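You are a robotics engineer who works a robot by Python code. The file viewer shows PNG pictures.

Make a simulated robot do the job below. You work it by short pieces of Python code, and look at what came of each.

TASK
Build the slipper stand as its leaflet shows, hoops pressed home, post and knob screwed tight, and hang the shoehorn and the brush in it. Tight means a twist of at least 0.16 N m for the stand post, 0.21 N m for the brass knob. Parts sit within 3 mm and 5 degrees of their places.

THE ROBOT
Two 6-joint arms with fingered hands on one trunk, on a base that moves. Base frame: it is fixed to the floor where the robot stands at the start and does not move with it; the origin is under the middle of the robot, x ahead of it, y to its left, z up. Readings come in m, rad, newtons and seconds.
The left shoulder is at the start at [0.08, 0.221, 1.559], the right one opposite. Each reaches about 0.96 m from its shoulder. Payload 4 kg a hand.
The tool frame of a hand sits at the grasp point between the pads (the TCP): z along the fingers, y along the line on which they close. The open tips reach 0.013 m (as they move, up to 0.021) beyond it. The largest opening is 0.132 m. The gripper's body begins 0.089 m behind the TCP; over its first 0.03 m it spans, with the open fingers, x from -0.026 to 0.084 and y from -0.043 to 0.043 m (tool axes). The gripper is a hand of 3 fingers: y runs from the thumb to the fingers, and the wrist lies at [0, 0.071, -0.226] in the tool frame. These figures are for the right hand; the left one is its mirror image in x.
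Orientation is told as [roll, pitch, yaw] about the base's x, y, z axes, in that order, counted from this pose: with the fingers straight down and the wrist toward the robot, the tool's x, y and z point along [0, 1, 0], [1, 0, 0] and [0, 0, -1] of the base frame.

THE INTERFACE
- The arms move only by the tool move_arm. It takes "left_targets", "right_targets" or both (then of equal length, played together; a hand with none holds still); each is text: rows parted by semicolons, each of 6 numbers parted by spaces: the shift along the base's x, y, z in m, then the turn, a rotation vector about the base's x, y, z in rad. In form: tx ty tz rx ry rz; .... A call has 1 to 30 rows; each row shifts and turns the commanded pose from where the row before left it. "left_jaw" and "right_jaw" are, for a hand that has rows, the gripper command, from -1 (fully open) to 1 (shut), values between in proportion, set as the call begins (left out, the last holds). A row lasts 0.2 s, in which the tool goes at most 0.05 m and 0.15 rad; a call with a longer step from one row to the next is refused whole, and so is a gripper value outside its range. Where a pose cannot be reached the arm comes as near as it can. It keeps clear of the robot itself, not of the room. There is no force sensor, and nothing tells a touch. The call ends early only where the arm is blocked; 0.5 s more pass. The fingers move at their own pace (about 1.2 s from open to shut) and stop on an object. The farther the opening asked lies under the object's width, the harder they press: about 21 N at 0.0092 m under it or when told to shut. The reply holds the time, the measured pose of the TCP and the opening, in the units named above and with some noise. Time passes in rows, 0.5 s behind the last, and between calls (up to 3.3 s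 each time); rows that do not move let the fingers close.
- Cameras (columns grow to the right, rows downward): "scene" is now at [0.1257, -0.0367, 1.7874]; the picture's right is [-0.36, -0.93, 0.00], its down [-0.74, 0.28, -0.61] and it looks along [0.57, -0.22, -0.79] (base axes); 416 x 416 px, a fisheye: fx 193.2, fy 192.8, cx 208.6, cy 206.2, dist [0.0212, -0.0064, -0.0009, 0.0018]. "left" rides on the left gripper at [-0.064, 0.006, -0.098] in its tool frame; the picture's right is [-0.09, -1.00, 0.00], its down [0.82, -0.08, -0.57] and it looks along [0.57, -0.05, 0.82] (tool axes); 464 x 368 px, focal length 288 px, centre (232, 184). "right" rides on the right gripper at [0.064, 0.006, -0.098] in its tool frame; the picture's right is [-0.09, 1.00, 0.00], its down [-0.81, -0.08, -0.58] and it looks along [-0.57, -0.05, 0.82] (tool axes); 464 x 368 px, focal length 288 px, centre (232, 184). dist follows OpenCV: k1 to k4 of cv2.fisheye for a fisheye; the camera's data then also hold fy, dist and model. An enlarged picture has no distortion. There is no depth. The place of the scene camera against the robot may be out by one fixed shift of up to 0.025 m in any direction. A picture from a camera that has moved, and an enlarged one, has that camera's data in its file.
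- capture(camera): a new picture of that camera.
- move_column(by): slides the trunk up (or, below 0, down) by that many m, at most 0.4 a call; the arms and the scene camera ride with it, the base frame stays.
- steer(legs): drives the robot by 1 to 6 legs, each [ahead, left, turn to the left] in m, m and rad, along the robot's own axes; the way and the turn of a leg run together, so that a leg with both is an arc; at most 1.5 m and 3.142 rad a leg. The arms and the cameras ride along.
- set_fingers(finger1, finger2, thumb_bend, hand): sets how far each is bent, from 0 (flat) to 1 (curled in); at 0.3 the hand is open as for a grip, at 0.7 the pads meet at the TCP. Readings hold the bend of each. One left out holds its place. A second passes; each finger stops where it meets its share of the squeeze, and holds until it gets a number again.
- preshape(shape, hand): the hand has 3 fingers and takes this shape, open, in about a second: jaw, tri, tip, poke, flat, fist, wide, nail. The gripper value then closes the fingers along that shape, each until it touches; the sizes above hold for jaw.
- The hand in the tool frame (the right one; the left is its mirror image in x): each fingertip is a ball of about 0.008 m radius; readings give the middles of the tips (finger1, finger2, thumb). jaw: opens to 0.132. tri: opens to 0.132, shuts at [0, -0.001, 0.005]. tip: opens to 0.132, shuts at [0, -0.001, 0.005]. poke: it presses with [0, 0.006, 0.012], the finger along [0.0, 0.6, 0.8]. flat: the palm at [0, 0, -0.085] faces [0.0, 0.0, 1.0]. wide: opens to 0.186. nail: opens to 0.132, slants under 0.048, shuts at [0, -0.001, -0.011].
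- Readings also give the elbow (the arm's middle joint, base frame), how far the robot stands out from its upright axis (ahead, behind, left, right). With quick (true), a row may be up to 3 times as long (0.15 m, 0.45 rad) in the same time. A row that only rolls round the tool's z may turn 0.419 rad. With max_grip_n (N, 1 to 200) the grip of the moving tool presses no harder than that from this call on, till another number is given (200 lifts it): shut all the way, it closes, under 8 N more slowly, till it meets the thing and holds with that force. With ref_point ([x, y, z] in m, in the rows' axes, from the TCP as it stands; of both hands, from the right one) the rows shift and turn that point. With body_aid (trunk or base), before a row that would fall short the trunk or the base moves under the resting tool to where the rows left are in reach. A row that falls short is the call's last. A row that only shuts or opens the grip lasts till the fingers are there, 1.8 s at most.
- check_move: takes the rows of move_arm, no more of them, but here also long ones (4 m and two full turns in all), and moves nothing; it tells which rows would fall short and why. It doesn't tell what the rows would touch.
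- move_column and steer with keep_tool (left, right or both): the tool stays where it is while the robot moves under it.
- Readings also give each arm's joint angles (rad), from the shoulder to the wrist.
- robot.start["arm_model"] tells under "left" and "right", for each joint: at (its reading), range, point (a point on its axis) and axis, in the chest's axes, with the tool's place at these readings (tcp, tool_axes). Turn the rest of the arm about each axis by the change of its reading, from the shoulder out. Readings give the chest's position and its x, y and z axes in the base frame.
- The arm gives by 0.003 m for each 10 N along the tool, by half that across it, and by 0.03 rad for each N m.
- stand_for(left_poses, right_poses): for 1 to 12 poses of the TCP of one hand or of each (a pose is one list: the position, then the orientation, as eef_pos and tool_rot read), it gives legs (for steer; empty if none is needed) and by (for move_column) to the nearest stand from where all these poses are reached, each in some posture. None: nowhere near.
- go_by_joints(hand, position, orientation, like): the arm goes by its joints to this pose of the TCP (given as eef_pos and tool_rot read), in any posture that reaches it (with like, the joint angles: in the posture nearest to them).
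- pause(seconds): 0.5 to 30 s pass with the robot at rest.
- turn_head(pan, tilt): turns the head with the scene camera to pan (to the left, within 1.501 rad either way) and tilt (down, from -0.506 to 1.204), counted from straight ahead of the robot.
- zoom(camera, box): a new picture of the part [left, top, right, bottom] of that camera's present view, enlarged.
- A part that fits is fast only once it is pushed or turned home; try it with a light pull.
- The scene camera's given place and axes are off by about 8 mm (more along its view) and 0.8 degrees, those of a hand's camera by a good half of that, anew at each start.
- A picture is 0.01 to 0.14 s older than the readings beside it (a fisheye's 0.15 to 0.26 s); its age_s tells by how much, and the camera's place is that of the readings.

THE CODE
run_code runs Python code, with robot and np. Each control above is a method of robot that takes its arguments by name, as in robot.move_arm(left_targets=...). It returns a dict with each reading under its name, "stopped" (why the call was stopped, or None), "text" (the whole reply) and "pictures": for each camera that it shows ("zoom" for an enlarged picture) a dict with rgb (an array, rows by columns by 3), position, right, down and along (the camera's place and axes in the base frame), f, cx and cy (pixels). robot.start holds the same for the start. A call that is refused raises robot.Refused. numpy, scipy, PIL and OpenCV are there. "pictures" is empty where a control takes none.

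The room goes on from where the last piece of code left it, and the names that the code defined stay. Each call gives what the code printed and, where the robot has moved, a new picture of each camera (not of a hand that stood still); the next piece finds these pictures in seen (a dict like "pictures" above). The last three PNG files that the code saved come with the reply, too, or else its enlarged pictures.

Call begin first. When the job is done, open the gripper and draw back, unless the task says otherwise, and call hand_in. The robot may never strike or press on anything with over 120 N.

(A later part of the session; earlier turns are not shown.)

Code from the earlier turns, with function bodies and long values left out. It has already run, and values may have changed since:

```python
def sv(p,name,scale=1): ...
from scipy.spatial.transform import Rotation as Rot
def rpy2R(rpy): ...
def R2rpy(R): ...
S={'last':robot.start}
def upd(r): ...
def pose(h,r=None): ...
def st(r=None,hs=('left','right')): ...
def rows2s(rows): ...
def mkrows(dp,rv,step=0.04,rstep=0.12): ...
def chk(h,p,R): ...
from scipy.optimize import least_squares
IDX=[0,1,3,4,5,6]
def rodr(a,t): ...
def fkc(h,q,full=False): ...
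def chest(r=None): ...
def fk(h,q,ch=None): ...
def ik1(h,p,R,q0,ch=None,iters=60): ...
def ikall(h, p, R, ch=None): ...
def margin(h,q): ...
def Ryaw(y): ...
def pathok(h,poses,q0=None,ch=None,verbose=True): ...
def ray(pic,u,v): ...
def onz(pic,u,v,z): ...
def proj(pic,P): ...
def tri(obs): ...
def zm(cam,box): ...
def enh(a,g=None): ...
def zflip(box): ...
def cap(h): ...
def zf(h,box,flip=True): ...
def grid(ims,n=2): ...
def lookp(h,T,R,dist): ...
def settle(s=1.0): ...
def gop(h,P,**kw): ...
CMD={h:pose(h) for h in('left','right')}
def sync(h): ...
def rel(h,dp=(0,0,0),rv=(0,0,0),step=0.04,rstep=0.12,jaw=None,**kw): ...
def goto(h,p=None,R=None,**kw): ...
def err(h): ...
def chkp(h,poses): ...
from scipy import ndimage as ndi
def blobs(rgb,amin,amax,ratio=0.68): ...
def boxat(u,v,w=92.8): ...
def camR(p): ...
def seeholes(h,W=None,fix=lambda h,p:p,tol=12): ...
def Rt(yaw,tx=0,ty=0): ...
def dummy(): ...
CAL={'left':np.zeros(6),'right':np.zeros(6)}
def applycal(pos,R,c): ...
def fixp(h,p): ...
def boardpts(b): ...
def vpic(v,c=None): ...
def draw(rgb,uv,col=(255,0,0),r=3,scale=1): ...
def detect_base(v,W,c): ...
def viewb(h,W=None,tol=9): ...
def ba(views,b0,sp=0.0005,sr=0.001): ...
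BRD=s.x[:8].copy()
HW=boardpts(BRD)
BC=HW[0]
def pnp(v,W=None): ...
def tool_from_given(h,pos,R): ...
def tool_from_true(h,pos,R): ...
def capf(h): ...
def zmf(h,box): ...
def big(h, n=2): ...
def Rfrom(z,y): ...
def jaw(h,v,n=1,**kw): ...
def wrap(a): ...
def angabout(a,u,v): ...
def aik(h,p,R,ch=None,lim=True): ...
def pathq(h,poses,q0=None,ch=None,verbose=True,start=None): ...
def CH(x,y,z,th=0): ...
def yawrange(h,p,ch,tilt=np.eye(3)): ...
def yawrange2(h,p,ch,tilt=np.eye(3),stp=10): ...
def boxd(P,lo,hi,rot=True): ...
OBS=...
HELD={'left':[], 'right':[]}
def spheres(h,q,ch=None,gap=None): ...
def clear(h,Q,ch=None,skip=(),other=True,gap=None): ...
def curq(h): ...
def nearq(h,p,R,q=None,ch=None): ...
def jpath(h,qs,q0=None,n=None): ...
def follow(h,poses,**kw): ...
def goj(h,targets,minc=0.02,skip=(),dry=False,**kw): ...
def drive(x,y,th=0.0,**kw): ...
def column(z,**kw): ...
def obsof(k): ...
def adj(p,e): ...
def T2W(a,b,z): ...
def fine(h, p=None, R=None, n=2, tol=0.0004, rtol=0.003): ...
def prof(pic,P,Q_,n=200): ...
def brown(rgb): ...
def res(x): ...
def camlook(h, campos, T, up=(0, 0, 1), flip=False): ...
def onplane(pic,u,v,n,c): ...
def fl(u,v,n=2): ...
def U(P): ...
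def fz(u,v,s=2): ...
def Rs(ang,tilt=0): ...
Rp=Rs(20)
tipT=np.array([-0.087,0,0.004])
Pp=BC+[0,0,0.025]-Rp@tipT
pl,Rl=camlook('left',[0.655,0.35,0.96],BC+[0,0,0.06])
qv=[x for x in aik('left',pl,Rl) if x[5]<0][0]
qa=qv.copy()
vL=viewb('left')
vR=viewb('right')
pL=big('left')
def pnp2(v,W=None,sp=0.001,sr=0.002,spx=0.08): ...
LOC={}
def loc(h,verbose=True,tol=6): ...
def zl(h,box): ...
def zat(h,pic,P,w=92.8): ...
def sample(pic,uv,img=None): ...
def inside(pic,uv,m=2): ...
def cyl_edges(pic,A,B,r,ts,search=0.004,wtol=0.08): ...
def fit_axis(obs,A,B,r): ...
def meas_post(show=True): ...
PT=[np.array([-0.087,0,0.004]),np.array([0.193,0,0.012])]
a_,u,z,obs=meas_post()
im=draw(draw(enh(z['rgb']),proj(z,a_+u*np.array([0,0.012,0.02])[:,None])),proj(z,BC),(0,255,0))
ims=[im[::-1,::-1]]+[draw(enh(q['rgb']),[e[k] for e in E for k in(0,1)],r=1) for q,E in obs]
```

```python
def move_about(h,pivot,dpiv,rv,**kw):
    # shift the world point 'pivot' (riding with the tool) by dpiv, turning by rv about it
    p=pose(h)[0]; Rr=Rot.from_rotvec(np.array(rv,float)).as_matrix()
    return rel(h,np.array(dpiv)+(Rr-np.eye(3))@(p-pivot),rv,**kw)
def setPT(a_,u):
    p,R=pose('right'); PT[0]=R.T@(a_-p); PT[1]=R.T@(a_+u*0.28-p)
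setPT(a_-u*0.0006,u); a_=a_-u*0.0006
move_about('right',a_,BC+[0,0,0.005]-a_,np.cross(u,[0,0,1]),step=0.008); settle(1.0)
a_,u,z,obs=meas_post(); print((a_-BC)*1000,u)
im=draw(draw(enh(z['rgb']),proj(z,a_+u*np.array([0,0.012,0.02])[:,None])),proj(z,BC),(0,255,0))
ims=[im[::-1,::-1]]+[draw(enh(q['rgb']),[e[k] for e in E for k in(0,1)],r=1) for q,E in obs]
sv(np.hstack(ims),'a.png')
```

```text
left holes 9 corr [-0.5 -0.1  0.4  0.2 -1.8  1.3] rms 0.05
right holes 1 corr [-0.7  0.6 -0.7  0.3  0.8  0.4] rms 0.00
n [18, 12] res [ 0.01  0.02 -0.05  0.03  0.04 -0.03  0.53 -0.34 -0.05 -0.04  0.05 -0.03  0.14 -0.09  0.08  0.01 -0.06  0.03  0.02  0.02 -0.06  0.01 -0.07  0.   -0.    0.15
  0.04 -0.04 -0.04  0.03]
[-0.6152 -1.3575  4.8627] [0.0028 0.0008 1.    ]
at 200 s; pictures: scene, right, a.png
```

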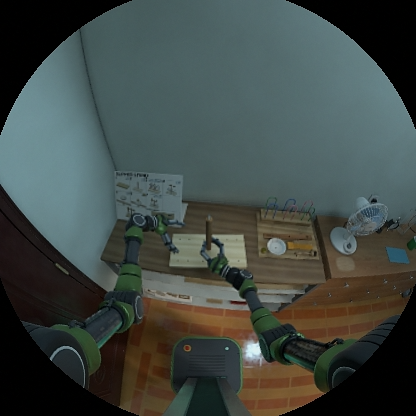

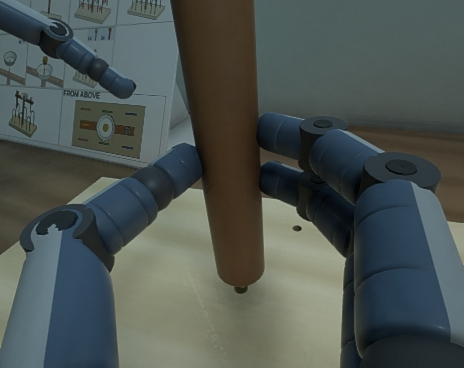

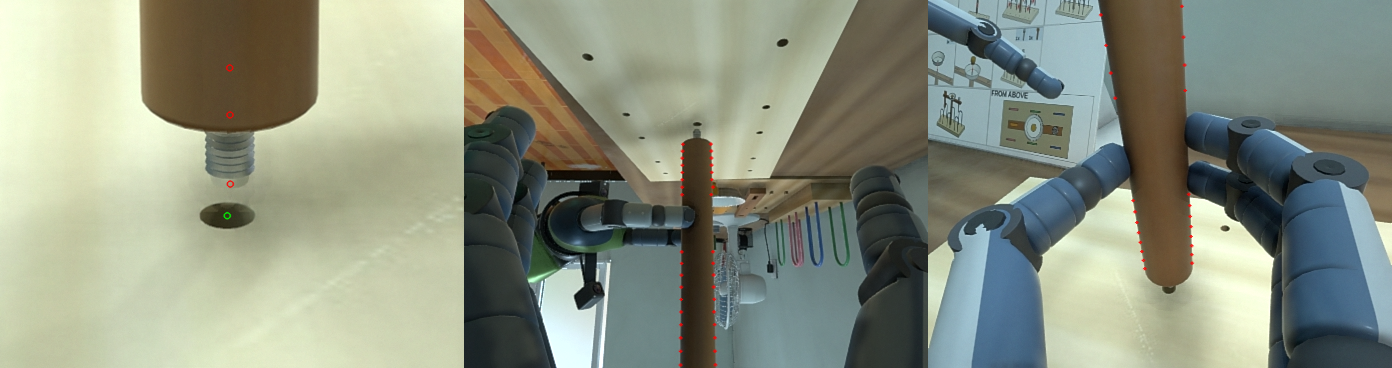

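```python
zr=zl('right',boxat(241,280,77))
im=draw(draw(enh(zr['rgb']),proj(zr,a_+u*np.array([0,0.012,0.02])[:,None])),proj(zr,BC),(0,255,0))
circ=lambda c,r,n=24: np.array([c+r*np.array([np.cos(t),np.sin(t),0]) for t in np.linspace(0,2*np.pi,n,endpoint=False)])
im=draw(im,proj(zr,circ(BC,0.0044)),(0,255,0),1); im=draw(im,proj(zr,circ(a_+u*0.0135,0.013)),(255,0,0),1)
sv(im,'a.png',2)
```

```text
at 200 s; pictures: a.png
```

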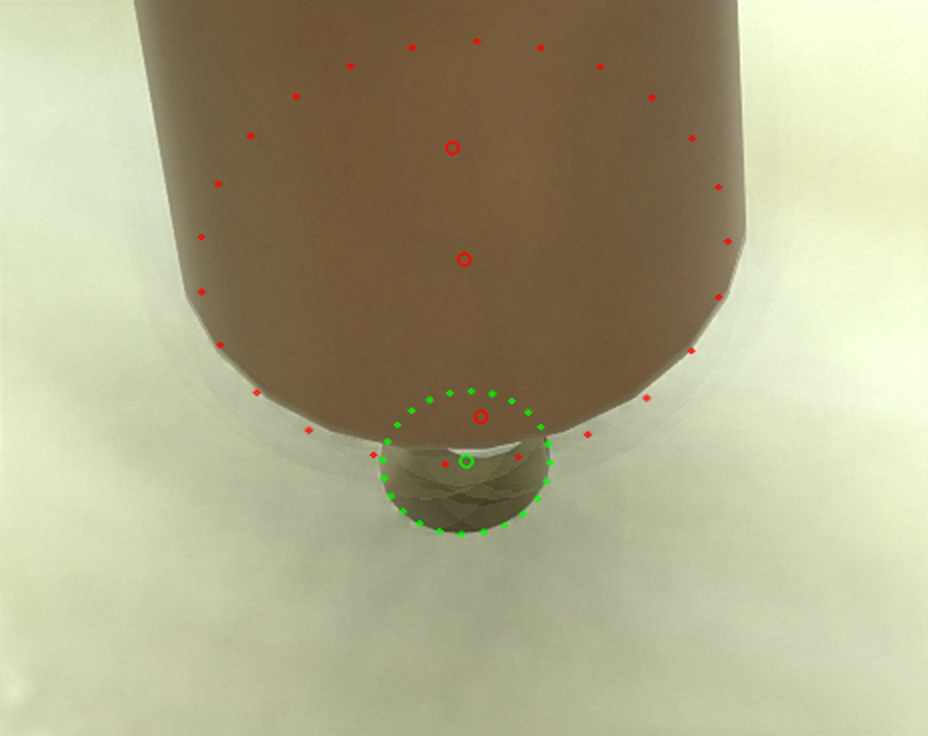

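```python
def showpost():
    global a_,u
    a_,u,z,obs=meas_post(); print('tip',np.round((a_-BC)*1000,2),u,err('right'))
    im=draw(draw(enh(z['rgb']),proj(z,a_+u*np.array([0,0.012])[:,None])),proj(z,circ(BC,0.0044)),(0,255,0),0.6)
    zr=zl('right',boxat(241,280,77))
    im2=draw(draw(enh(zr['rgb']),proj(zr,a_+u*np.array([0,0.012])[:,None])),proj(zr,circ(BC,0.0044)),(0,255,0),0.6)
    sv(np.hstack([im[::-1,::-1],im2]),'a.png',1.3)
rel('right',[0.0006,0.0013,-0.0033]); settle(1.0); showpost()
```

```text
left holes 9 corr [-0.6 -0.   0.4  0.3 -1.8  1.4] rms 0.04
right holes 1 corr [-1.2  0.9 -1.2  0.4  1.3  0.6] rms 0.01
n [18, 12] res [ 0.    0.1  -0.05 -0.04 -0.02 -0.01 -0.55  0.49  0.73 -0.07 -0.01  0.06  0.05  0.04  0.03  0.02 -0.07 -0.08  0.02 -0.04 -0.03 -0.02 -0.    0.01  0.02  0.27
 -0.02  0.    0.02 -0.04]
tip [-0.44 -0.3   1.67] [0.0134 0.0025 0.9999] (array([0.3, 1.1, 0.5]), array([ 1.5,  4.3, -2.3]))
at 202 s; pictures: scene, a.png
```

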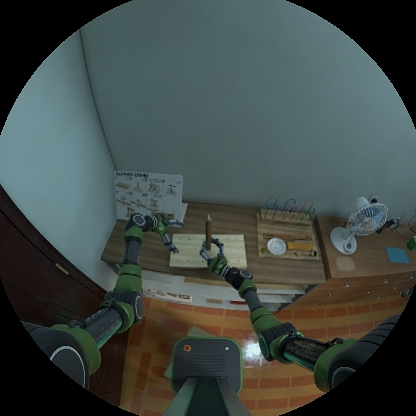

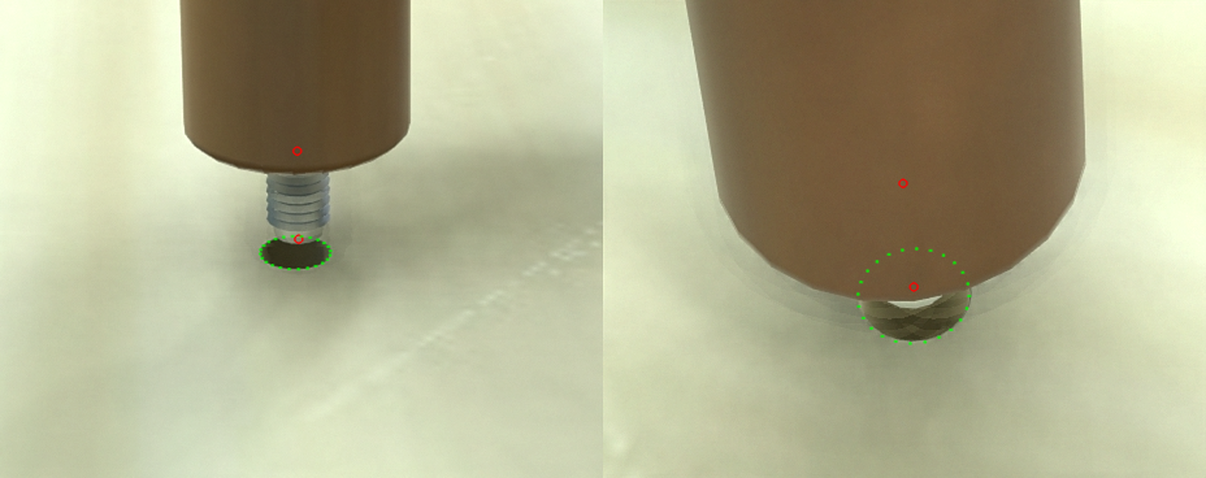

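```python
move_about('right',a_,[0.0004,0.0003,-0.005],np.cross(u,[0,0,1])*0.5,step=0.0015); settle(1.0); showpost()
```

```text
left holes 9 corr [-0.5 -0.1  0.4  0.3 -1.7  1.4] rms 0.04
right holes 0 corr [0. 0. 0. 0. 0. 0.] rms 0.00
n [18, 12] res [-0.03 -0.1  -0.09  0.    0.1   0.03  0.04  0.53  0.29 -0.04 -0.05  0.01  0.    0.07  0.06 -0.03 -0.04 -0.05  0.01 -0.06  0.03  0.03 -0.03  0.05 -0.02 -0.01
 -0.02 -0.01  0.    0.02]
tip [-0.76 -1.3  -3.58] [0.0051 0.0034 1.    ] (array([-0.9,  0.2,  0.3]), array([ 0.2,  2.4, -4.3]))
at 204 s; pictures: scene, right, a.png
```

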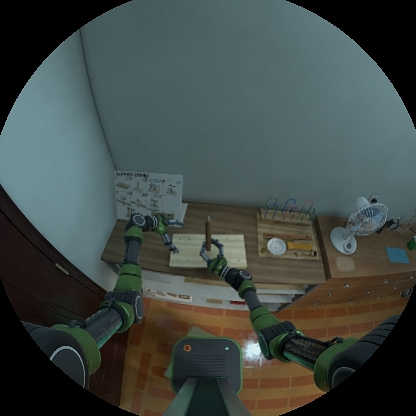

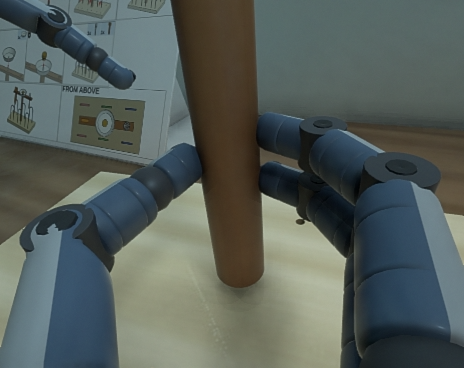

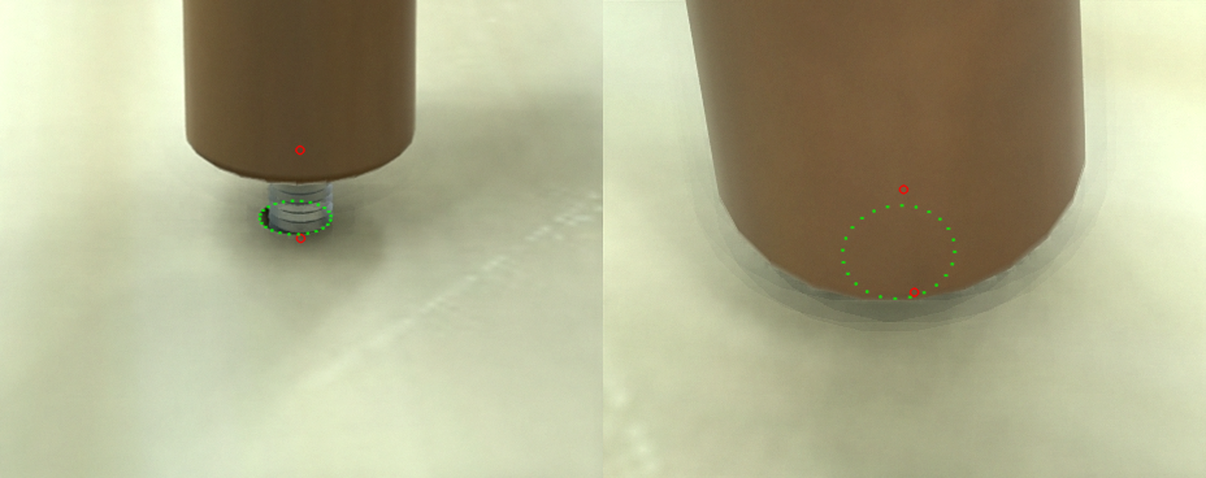

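```python
def shoulder_gap(h,show=False,rr=0.0128):
    pic=loc(h,verbose=False); z=zat(h,pic,BC+[0,0,0.006],77)
    d=z['position']-BC; d[2]=0; d/=np.linalg.norm(d); n=np.array([-d[1],d[0],0]); res_=[]
    zs=np.linspace(-0.003,0.016,381)
    for ang in(-0.55,-0.45,0.45,0.55):
        c=BC+rr*(d*np.cos(ang)+n*np.sin(ang)); uv=proj(z,c+zs[:,None]*np.array([0,0,1.]))
        v=sample(z,uv); b=(v[:,0]-v[:,1])/(v.sum(1)+1); g=ndi.gaussian_filter1d(b,3,order=1); res_.append(zs[g.argmax()])
    return float(np.median(res_))*1000,z
print(shoulder_gap('left')[0])
rel('right',[0.0006,0.0003,-0.002],step=0.001); settle(1.0); print(shoulder_gap('left')[0]); showpost()
```

```text
11.125
8.174999999999999
left holes 9 corr [-0.5 -0.   0.4  0.3 -1.8  1.5] rms 0.04
right holes 0 corr [0. 0. 0. 0. 0. 0.] rms 0.00
n [18, 12] res [ 0.07 -0.08 -0.08  0.01  0.02  0.03  0.03 -0.2   0.32  0.22 -0.03  0.19 -0.07 -0.01 -0.03 -0.04  0.02 -0.    0.03 -0.05  0.03  0.03 -0.05  0.02 -0.06  0.02
  0.01  0.    0.   -0.  ]
tip [-0.76 -0.7  -6.88] [0.0059 0.0055 1.    ] (array([-1.8,  1.2, -1. ]), array([ 0.2,  2.4, -4.3]))
at 206 s; pictures: scene, a.png
```

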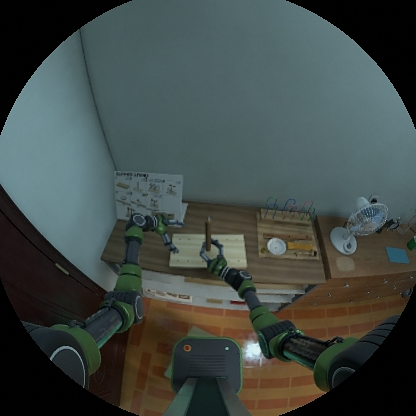

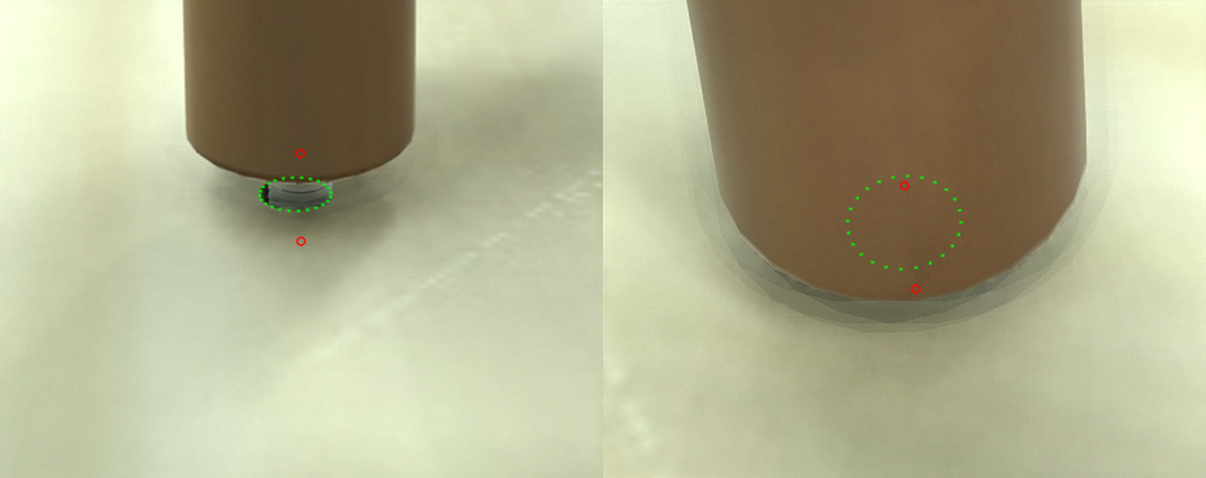

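```python
for i in range(3):
    rel('right',[0.0004,0.0,-0.0015],step=0.001); settle(0.7); g,z=shoulder_gap('left'); print(round(g,2),err('right'),S['last']['right_fingertips'])
showpost()
```

```text
6.97 (array([-0.6,  1.9, -1.9]), array([-1.8,  4.9, -4.3])) [[0.0118, 0.0179, 0.0052], [-0.0121, 0.0186, 0.004], [-0.0005, -0.0196, 0.0038]]
5.52 (array([-0.9,  0.4, -0.5]), array([ 1.1,  2.8, -3.2])) [[0.0118, 0.0179, 0.0052], [-0.0115, 0.019, 0.0046], [-0.0005, -0.0196, 0.0038]]
5.5 (array([-1.2,  0.5,  0.8]), array([ 1.5,  1.8, -3.2])) [[0.0118, 0.0179, 0.0052], [-0.0115, 0.019, 0.0046], [-0.0005, -0.0196, 0.0038]]
left holes 10 corr [ 0.4  0.9 -0.3  0.6 -1.5  0.4] rms 0.05
right holes 0 corr [0. 0. 0. 0. 0. 0.] rms 0.00
n [18, 12] res [ 0.05 -0.16 -0.12 -0.08  0.03  0.07  0.11  0.06 -0.64  1.05 -0.12 -0.02  0.16  0.1  -0.03 -0.01  0.01 -0.05 -0.   -0.   -0.   -0.01 -0.01 -0.01 -0.01  0.06
 -0.02 -0.02  0.05 -0.02]
tip [-0.17 -2.37 -9.58] [0.001  0.0023 1.    ] (array([-1.2,  0.5,  0.8]), array([ 1.5,  1.8, -3.2]))
at 210 s; pictures: scene, right, a.png
```

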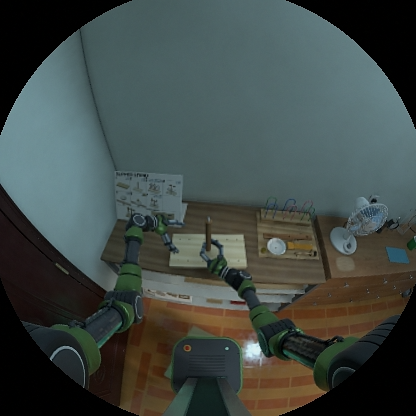

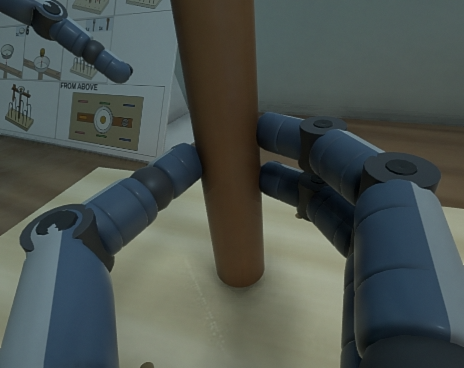

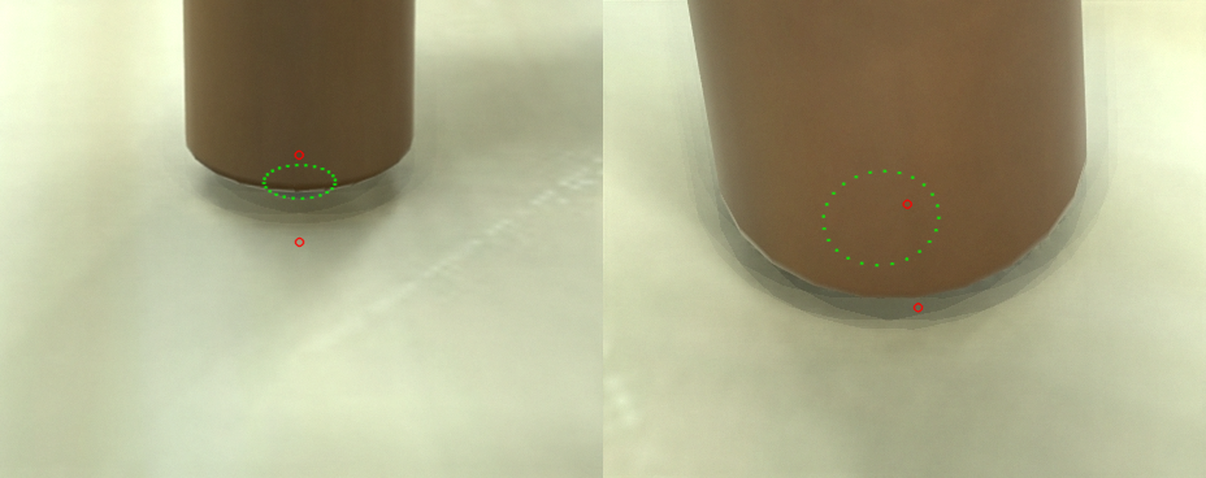

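```python
OBS['post']=([0.620,0.086,0.83],[0.647,0.113,1.102],False)
print(yawrange2('left',[BC[0],BC[1],1.063],chest(),stp=5)); print(yawrange2('left',[BC[0],BC[1],1.14],chest(),stp=5))
YC=0.002
def toppose(axis,z,yaw): 
    R=Rt(yaw); return np.array([axis[0],axis[1],z])-R@np.array([0,YC,0]),R
jaw('left',0.1)
tg=toppose(BC,1.135,145)
ok=goj('left',[qa,(tg[0]+[0,0.10,0.02],Rt(150,-10,0)),tg],minc=0.012)
settle(1.0); pl_=loc('left'); st()
sv(draw(enh(pl_['rgb']),proj(pl_,np.array([BC+[0,0,z] for z in(0.1,0.2,0.245,0.27)]))),'a.png',2)
```

```text
.............+++++++++++++++++....------------------....................
................++++++++++++++.....--------------.......................
left 18 rows {'post': 0.025, 'arm': 0.026, 'leaf': 0.057, 'board': 0.098} [-0.35  0.57  1.65  0.17 -1.54  2.93]
left holes 5 corr [-0.7  0.1 -0.4  0.   1.6  0.2] rms 0.02
left [0.6363, 0.0961, 1.1352] [0.001, 0.001, 2.529] gap 0.0592 q [-0.351, 0.567, 0.0, 1.66, 0.171, -1.543, 2.932]
right [0.6282, 0.0965, 0.9088] [1.605, 0.0, -1.225] gap 0.024 q [-0.213, 0.155, 0.0, 0.857, 2.049, -0.979, -0.742]
t 217.7 stopped None base [0.0036, 0.0961, 0.004] chest [0.0036, 0.0957, 1.4798]
at 218 s; pictures: scene, left, a.png
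```

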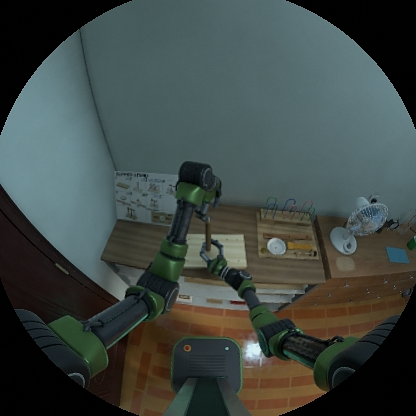

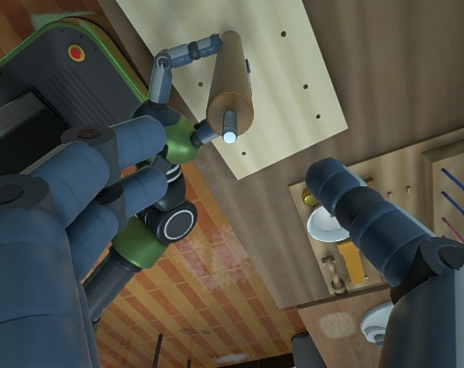

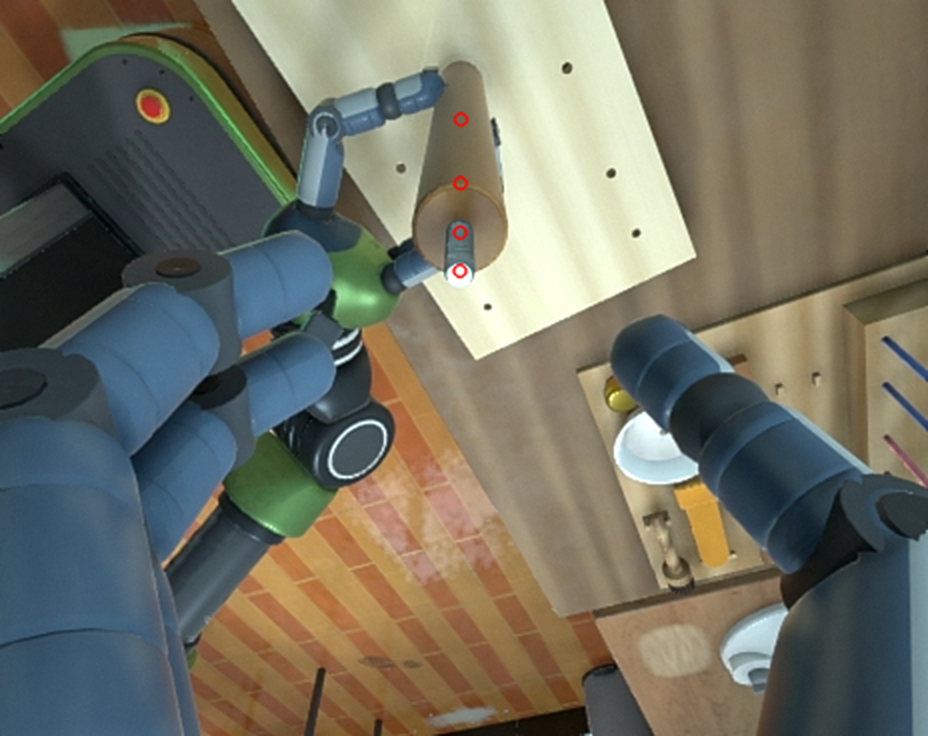

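```python
def toolv(h,verbose=False):
    pic=loc(h,verbose=verbose); return tool_from_true(h,pic['position'],camR(pic))
def trim(h,p=None,R=None,n=2,tol=0.0006,rtol=0.006,verbose=True):
    p=CMD[h][0] if p is None else np.array(p); R=CMD[h][1] if R is None else R
    for i in range(n+1):
        settle(0.7); pm,Rm=toolv(h); dp=p-pm; rv=Rot.from_matrix(R@Rm.T).as_rotvec()
        if verbose: print(' trim',np.round(dp*1000,1),np.round(rv*1000,1))
        if (np.linalg.norm(dp)<tol and np.linalg.norm(rv)<rtol) or i==n: break
        upd(robot.move_arm(**{h+'_targets':rows2s(mkrows(dp,rv if np.linalg.norm(rv)>=rtol else np.zeros(3)))}))
    CMD[h]=(p,R)
goto('left',*toppose(BC,1.062,145),step=0.02); trim('left')
r=jaw('left',1.0); r=settle(0.5); print(r['left_finger_gap'],r['left_fingertips'],err('left'))
pl_=loc('left'); sv(draw(enh(pl_['rgb']),proj(pl_,np.array([BC+[0,0,z] for z in(0.1,0.2,0.245,0.27)]))),'a.png',1.5)
```

```text
trim [ 2.5  0.4 -0.5] [1.5 0.9 1.8]
 trim [-0.4 -0.3  0.2] [2.1 1.2 1.7]
0.0209 [[-0.0121, 0.0186, 0.0049], [0.0117, 0.0174, 0.0047], [-0.0005, -0.0173, 0.003]] (array([ 2. , -0.8, -1.7]), array([-0.5,  2.8, -3.7]))
left holes 4 corr [-0.4 -0.8 -1.  -1.  -0.2 -0. ] rms 0.03
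at 224 s; pictures: scene, left, a.png
```

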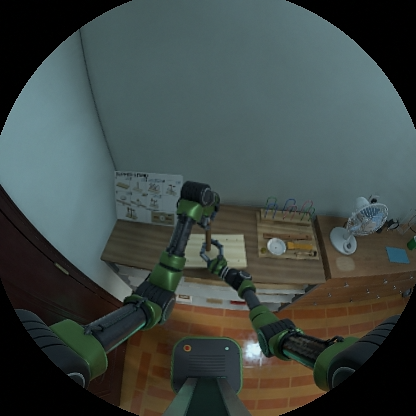

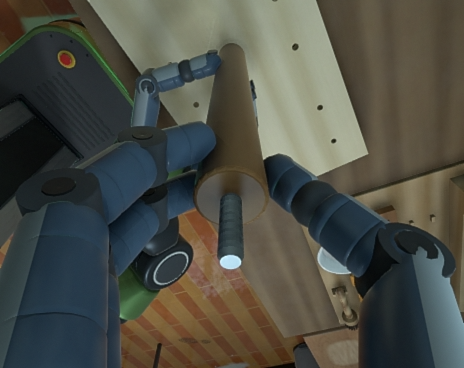

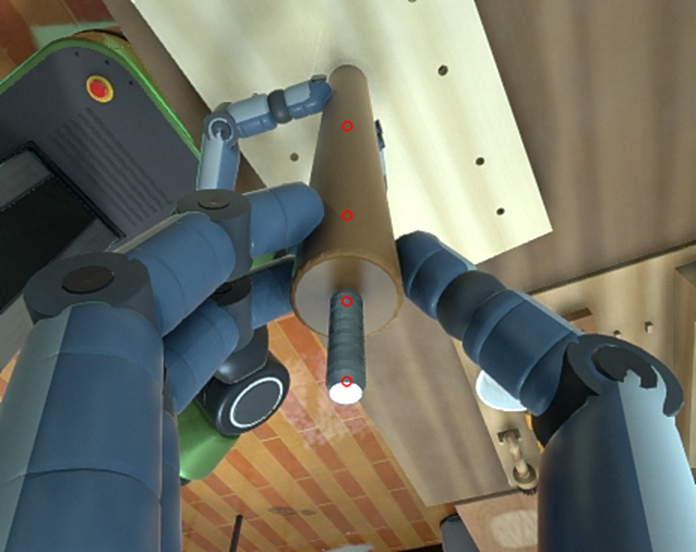

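```python
def stroke(h,axis,y0,y1,dz=0.0,stp=6):
    n=int(np.ceil(abs(y1-y0)/stp)); z0=CMD[h][0][2]
    return follow(h,[toppose(axis,z0+dz*k/n,y0+(y1-y0)*k/n) for k in range(1,n+1)])
r=jaw('right',0.4); HELD['right']=[]; print(r['right_finger_gap'])
z0=zmf('right',boxat(241,280,77))
rel('left',[0,0,-0.001])
stroke('left',BC,145,70,dz=-0.0005); r=settle(0.5); print(r['left_finger_gap'],r['left_fingertips'],err('left'))
z1=zmf('right',boxat(241,280,77))
sv(np.hstack([enh(z0['rgb']),enh(z1['rgb'])]),'a.png',1.3)
```

```text
0.0391
0.0207 [[-0.0119, 0.0167, 0.0053], [0.0117, 0.0174, 0.0047], [-0.0005, -0.0173, 0.003]] (array([0.6, 0.1, 0.3]), array([-4.8, -1.4, -2.7]))
at 229 s; pictures: scene, right, left, a.png
```

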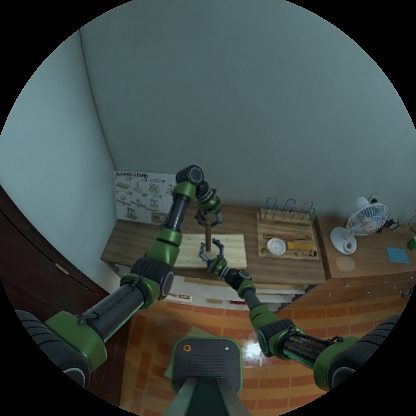

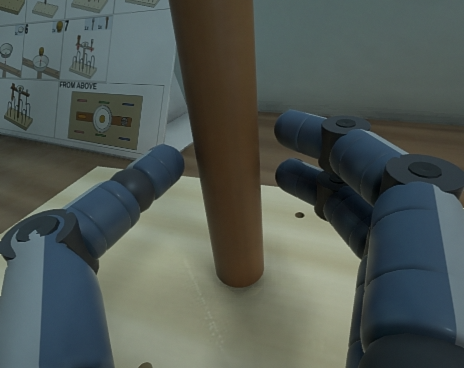

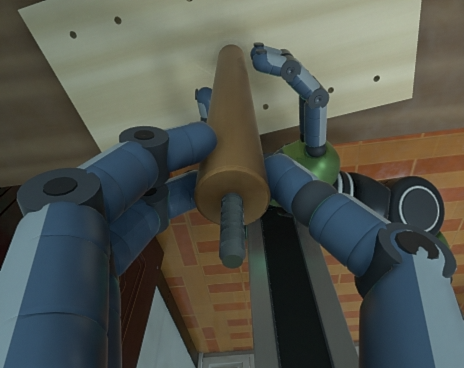

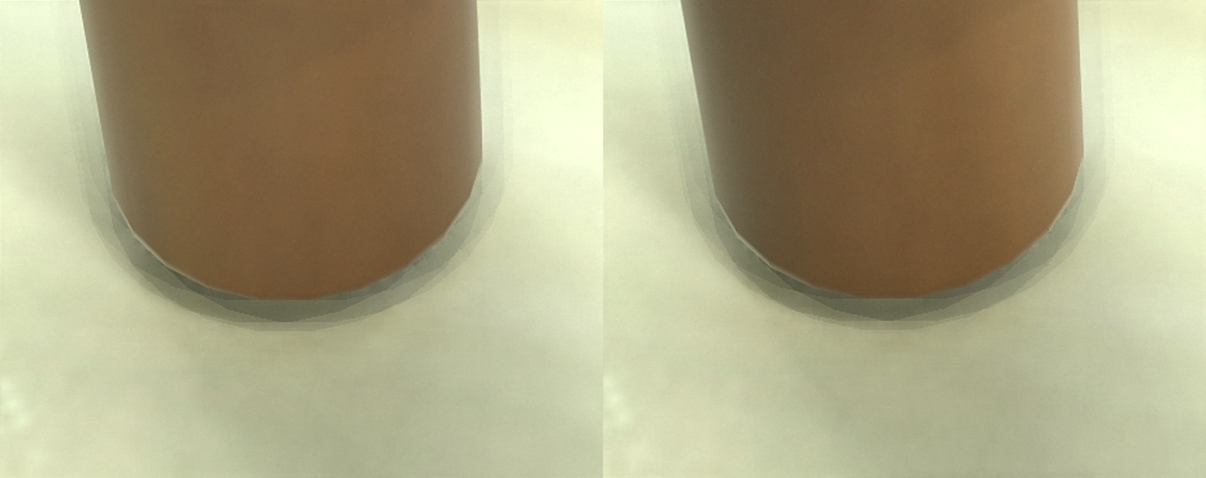

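```python
pA=capf('left')
r=jaw('left',0.45); r=settle(1.5); print(r['left_finger_gap'])
pB=capf('left'); pr_=capf('right')
sv(np.hstack([enh(pA['rgb']),enh(pB['rgb']),enh(pr_['rgb'])]),'a.png')
```

```text
0.0369
at 232 s; pictures: scene, left, a.png
```

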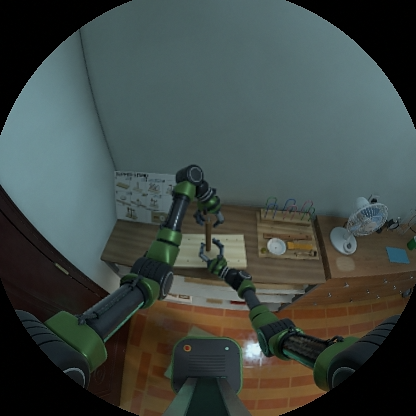

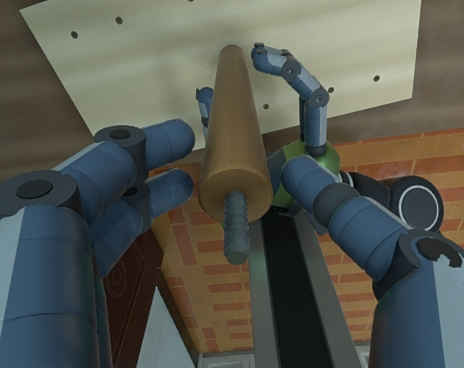

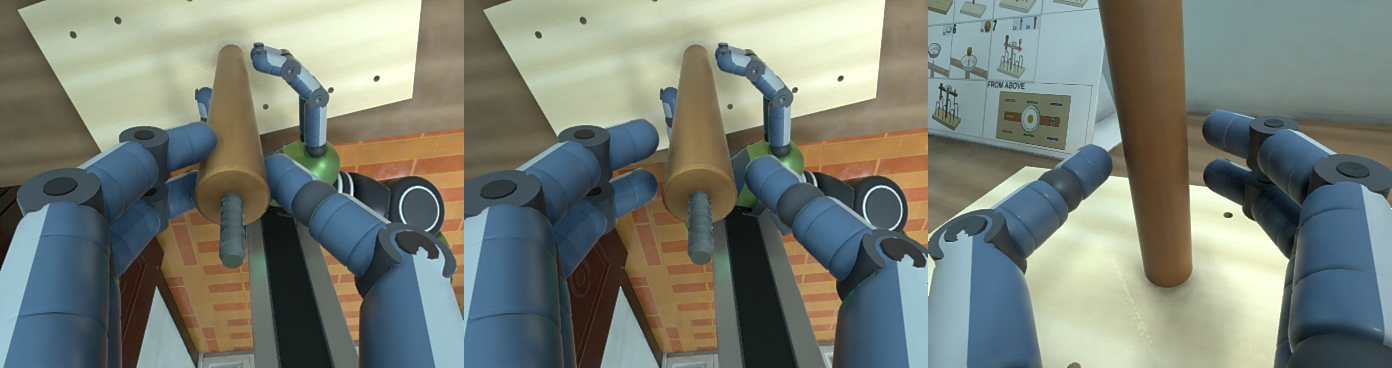

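```python
jaw('right',-0.3); jaw('left',0.1)
zdir=CMD['right'][1][:,2]
rel('right',-zdir*0.07+[0,0,0.02],step=0.025); jaw('right',-1)
column(1.582); st()
for cp in([0.58,-0.13,0.94],[0.55,-0.11,0.95],[0.60,-0.13,0.95]):
    pr,Rr=camlook('right',cp,BC+[0,0,0.0]); print(pr,[np.round(x[IDX],2) for x in aik('right',pr,Rr)])
print(yawrange2('left',[BC[0],BC[1],1.062],chest(),stp=5))
```

```text
left [0.6332, 0.0979, 1.1643] [-0.004, 0.004, 1.219] gap 0.059 q [-0.26, 0.663, 0.0, 1.264, 0.745, -1.894, 1.733]
right [0.563, 0.0722, 1.0279] [1.604, -0.001, -1.223] gap 0.1318 q [-0.183, -0.087, 0.0, 1.211, 1.955, -0.955, -0.604]
t 238.3 stopped None base [0.0036, 0.0961, 0.004] chest [0.0044, 0.0957, 1.5806]
[ 0.6064 -0.0258  0.8816] [array([ 0.01,  0.23,  1.  ,  0.68, -0.47,  2.98]), array([ 0.01,  0.23,  1.  , -2.46,  0.47, -0.16])]
[ 0.5905 -0.0139  0.8861] [array([-0.08,  0.13,  1.16,  0.18, -0.44, -2.71])]
[ 0.6172 -0.0264  0.8873] [array([ 0.01,  0.28,  0.96,  0.69, -0.52,  2.9 ]), array([ 0.01,  0.28,  0.96, -2.45,  0.53, -0.25])]
..+..+++++++++++++++++++++++++....-------------------------..-..........
at 238 s; pictures: scene, right, left
```

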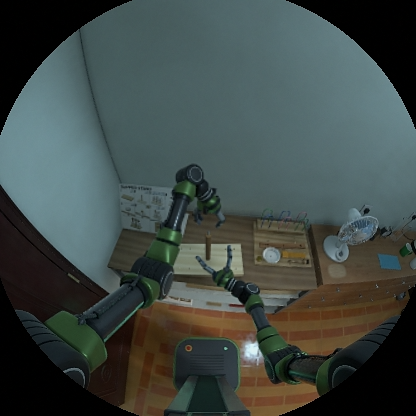

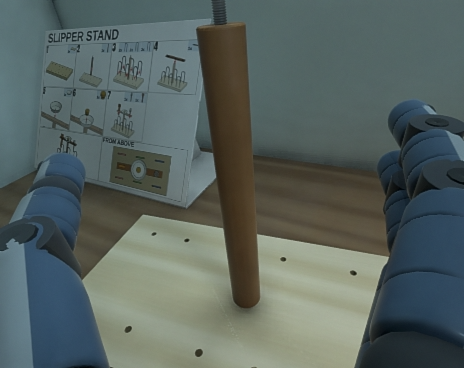

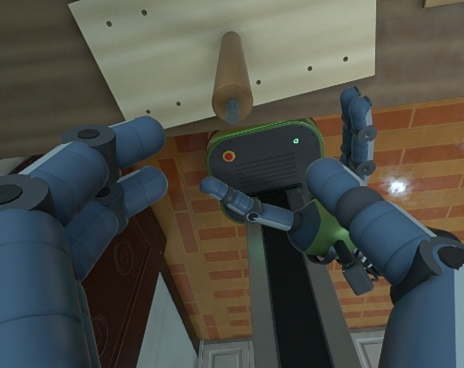

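```python
pr,Rr=camlook('right',[0.54,-0.10,0.955],BC+[0,0,0.01])
qv=[x for x in aik('right',pr,Rr) if x[5]<0][0]
ok=goj('right',[(CMD['right'][0]+[-0.03,-0.08,-0.01],CMD['right'][1]),qv]); settle(1.0)
def fitboard(hs,views=None):
    global BRD,HW,BC
    views=views or [viewb(h,tol=9) for h in hs]
    def res(x):
        b=BRD.copy(); b[[0,1,3]]=x[:3]; W=boardpts(b); out=[]
        for k,v in enumerate(views):
            pos,R=applycal(v['pos'],v['R'],CAL[v['h']]); e=x[3+6*k:9+6*k]; pos=pos+e[:3]; R=Rot.from_rotvec(e[3:]).as_matrix()@R
            J=list(v['obs']); 
            if J:
                d=(W[J]-pos)@R; o=np.array([v['obs'][j][:2] for j in J]); out+=list(((d[:,:2]/d[:,2:]-o)*287.5/0.08).ravel())
            out+=list(e[:3]/0.0007)+list(e[3:]/0.0015)
        return np.array(out)
    s=least_squares(res,np.r_[BRD[[0,1,3]],np.zeros(6*len(views))],x_scale=1e-3); s=least_squares(res,s.x,x_scale=1e-3,loss='soft_l1')
    print('board',s.x[:3],'change',np.round((s.x[:3]-BRD[[0,1,3]])*1000,1),[len(v['obs']) for v in views])
    return s.x[:3]
def setboard(x):
    global BRD,HW,BC
    BRD=BRD.copy(); BRD[[0,1,3]]=x; HW=boardpts(BRD); BC=HW[0]
fitboard(['left','right'])
g,z=shoulder_gap('right'); print(g); sv(enh(z['rgb'])[::-1,::-1],'a.png',1.3)
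```

```text
right 40 rows {'board': 0.028, 'table': 0.059, 'post': 0.06, 'arm': 0.103} [-0.12  0.1   1.21  0.02 -0.45 -2.5 ]
board [0.6344 0.0991 0.0105] change [ 0.8 -0.3 -1.1] [7, 9]
5.3
at 249 s; pictures: scene, right, a.png
```

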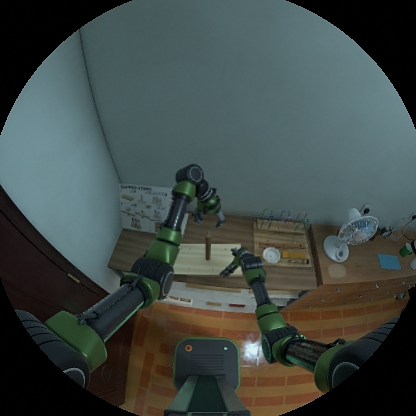

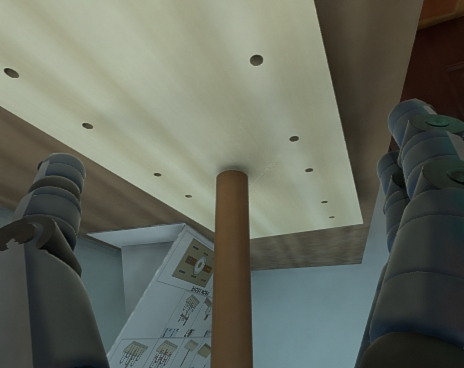

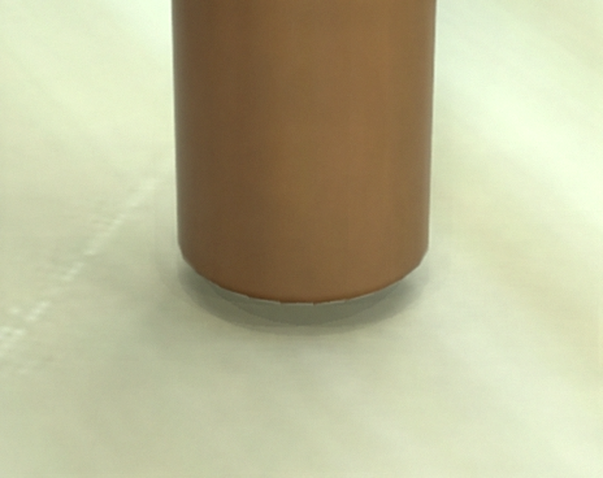

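```python
def boardrel(h):
    v=viewb(h,tol=9); e,rms=pnp2(v,sp=0.01,sr=0.03); p=adj(vpic(v,CAL[h]),e); return p['position'],camR(p)
def board_motion(h,ref):
    # motion of the board seen from a camera that has stood still since ref
    p1,R1=boardrel(h); p0,R0_=ref; Rm=R0_@R1.T
    return np.round((p0+Rm@(BC-p1)-BC)*1000,2),np.round(np.degrees(Rot.from_matrix(Rm).as_rotvec()),2)
REF=boardrel('right')
ZG=1.062
goto('left',*toppose(BC,1.16,145)); goto('left',*toppose(BC,ZG,145),step=0.025); trim('left',n=1)
def cycle(h,y0,y1,force=12,dz=-0.0005,openv=0.4,back=True,stp=7):
    r=jaw(h,1.0,max_grip_n=force); gap=r[h+'_finger_gap']
    stroke(h,BC,y0,y1,dz=dz,stp=stp); e=err(h)
    jaw(h,openv)
    if back: stroke(h,BC,y1,y0,stp=8)
    return gap,e
for i in range(3):
    o=cycle('left',145,35); g,z=shoulder_gap('right'); print(o,'gap',round(g,2),board_motion('right',REF))
dummy()
```

```text
trim [-0.3  0.3 -1.2] [ 0.8 -3.4 -1.2]
 trim [-0.6 -0.9  0.5] [ 1.4 -3.  -1.4]
(0.0212, (array([ 0.9, -1.3, -0.2]), array([ 2.5, -1.9,  4.1]))) gap 4.9 (array([ 0.67, -0.52, -0.08]), array([ 0.02, -0.03,  0.  ]))
(0.0206, (array([ 3.3, -1.7, -0.5]), array([5.7, 4. , 6.1]))) gap 4.55 (array([ 0.62, -0.47, -0.01]), array([ 0.01, -0.04,  0.  ]))
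(0.0209, (array([ 1.5, -1.2,  0.9]), array([4.7, 2.1, 5.1]))) gap 4.12 (array([ 0.62, -0.53, -0.16]), array([ 0.02, -0.02, -0.01]))
at 287 s; pictures: scene, left, none.png
```

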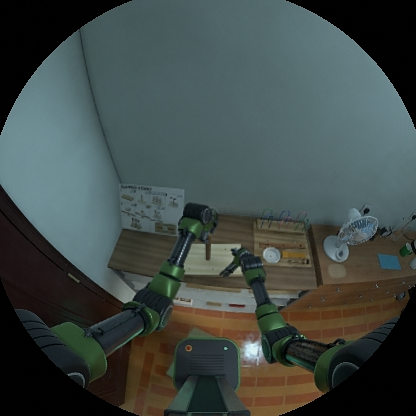

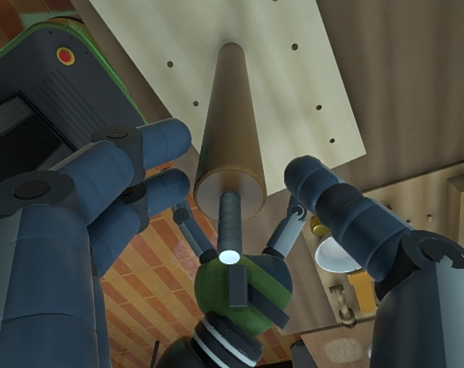

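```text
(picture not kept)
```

```python
for i in range(7):
    o=cycle('left',145,35,dz=-0.00038); g,z=shoulder_gap('right'); bm=board_motion('right',REF); print(o,'gap',round(g,2),bm)
    if g<1.6 or abs(bm[1][2])>0.3: break
sv(enh(z['rgb'])[::-1,::-1],'a.png',1.3)
```

```text
(0.0199, (array([ 2.3, -1.4,  0.5]), array([-1.2,  5.2,  7.1]))) gap 3.75 (array([ 0.71, -0.52, -0.15]), array([ 0.01, -0.02, -0.01]))
(0.02, (array([ 2.2, -0.7,  1.9]), array([ 1.3,  3.4, 12.1]))) gap 3.4 (array([ 0.63, -0.43, -0.06]), array([ 0.01, -0.04, -0.  ]))
(0.0217, (array([ 1.9, -2. ,  2.7]), array([ 0.6, -0.8,  9.1]))) gap 3.0 (array([ 0.62, -0.46, -0.03]), array([ 0.01, -0.05, -0.  ]))
(0.0203, (array([ 2.2, -1.6,  1.7]), array([-0.3,  2.2, 15.1]))) gap 2.6 (array([ 0.55, -0.47,  0.01]), array([ 0.01, -0.04,  0.01]))
(0.0218, (array([ 1.9, -0.9,  2.7]), array([-2.9,  4.1, 15.1]))) gap 2.2 (array([ 0.74, -0.46, -0.13]), array([ 0.01, -0.03,  0.  ]))
(0.0209, (array([ 2.5, -1.5,  1.7]), array([ 1.8,  6.2, 16.1]))) gap 1.85 (array([ 0.64, -0.43, -0.04]), array([ 0.  , -0.02,  0.  ]))
(0.0211, (array([ 3.2, -2.8,  2.5]), array([-0.8,  8. , 19.1]))) gap 1.47 (array([ 0.7 , -0.5 , -0.08]), array([ 0.02, -0.03, -0.01]))
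at 358 s; pictures: scene, left, a.png
```

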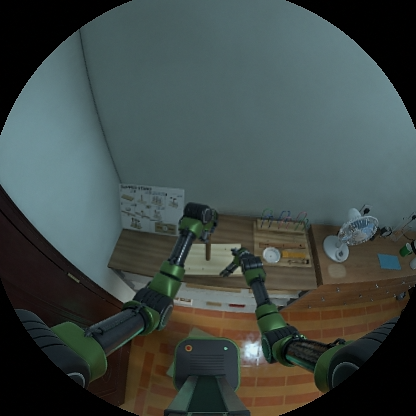

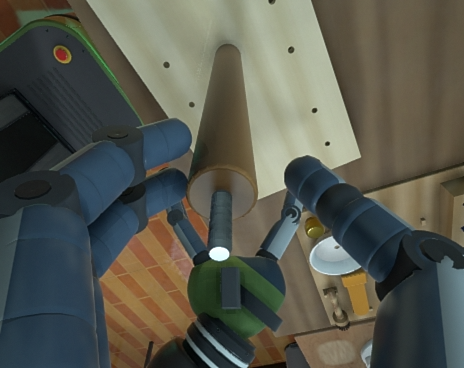

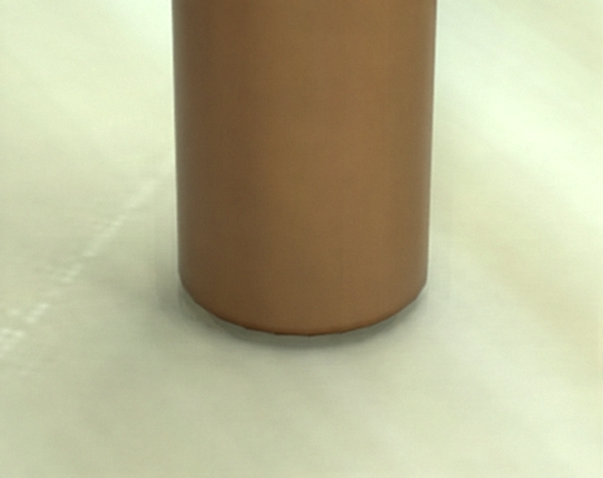

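```python
def yawof(R): return np.degrees(R2rpy(R)[2])
def cycle2(h,zg,y0,y1,force=12,dz=-0.0002,openv=0.4):
    goto(h,*toppose(BC,zg,y0)); trim(h,n=2,verbose=False)
    r=jaw(h,1.0,max_grip_n=force); gap=r[h+'_finger_gap']
    stroke(h,BC,y0,y1,dz=dz,stp=5); r=settle(0.7); tips=r[h+'_fingertips']
    pa,Ra=toolv(h); jaw(h,openv); settle(0.5); pb,Rb=toolv(h)
    print(' gap',gap,'tips',tips,'springback mrad',np.round(Rot.from_matrix(Rb@Ra.T).as_rotvec()*1000,1),np.round((pb-pa)*1000,1))
    stroke(h,BC,y1,y0,stp=8)
gp=g
for i in range(6):
    cycle2('left',1.058,145,85); g,z=shoulder_gap('right'); bm=board_motion('right',REF); print('gap',round(g,2),bm)
    if gp-g<0.1 or abs(bm[1][2])>0.3: break
    gp=g
sv(enh(z['rgb'])[::-1,::-1],'a.png',1.3)
```

```text
gap 0.0205 tips [[-0.012, 0.0172, 0.0051], [0.0125, 0.0168, 0.0055], [-0.0009, -0.0188, 0.0032]] springback mrad [-1.8 -0.6  0.3] [ 0.3 -0.5  0.1]
gap 1.25 (array([ 0.61, -0.42, -0.02]), array([ 0.01, -0.04, -0.01]))
 gap 0.0216 tips [[-0.0113, 0.0168, 0.0051], [0.0112, 0.0183, 0.0061], [-0.001, -0.0179, 0.0046]] springback mrad [ 0.2 -3.7  2.1] [ 0.6 -0.3  1.1]
gap 1.05 (array([ 0.66, -0.49, -0.15]), array([ 0.02, -0.03, -0.02]))
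 gap 0.0206 tips [[-0.0117, 0.018, 0.0047], [0.0125, 0.0186, 0.0045], [-0.0003, -0.0184, 0.0043]] springback mrad [-2.8 -0.1 -0.1] [-0.3  0.6  0.7]
gap 0.85 (array([ 0.71, -0.48, -0.16]), array([ 0.02, -0.02, -0.01]))
 gap 0.0202 tips [[-0.0117, 0.0158, 0.0051], [0.0117, 0.017, 0.005], [-0.0005, -0.0195, 0.0037]] springback mrad [-1.5  2.1 -0.2] [ 0.  -0.2  0.9]
gap 0.67 (array([ 0.71, -0.41, -0.14]), array([ 0.01, -0.03,  0.  ]))
 gap 0.0231 tips [[-0.0122, 0.0194, 0.0048], [0.0117, 0.0155, 0.0049], [0.0008, -0.0185, 0.0031]] springback mrad [-0.5 -3.5 -1.7] [ 1.7 -0.3  0.7]
gap 0.57 (array([ 0.78, -0.43, -0.15]), array([ 0.01, -0.04, -0.02]))
at 422 s; pictures: scene, left, a.png
```

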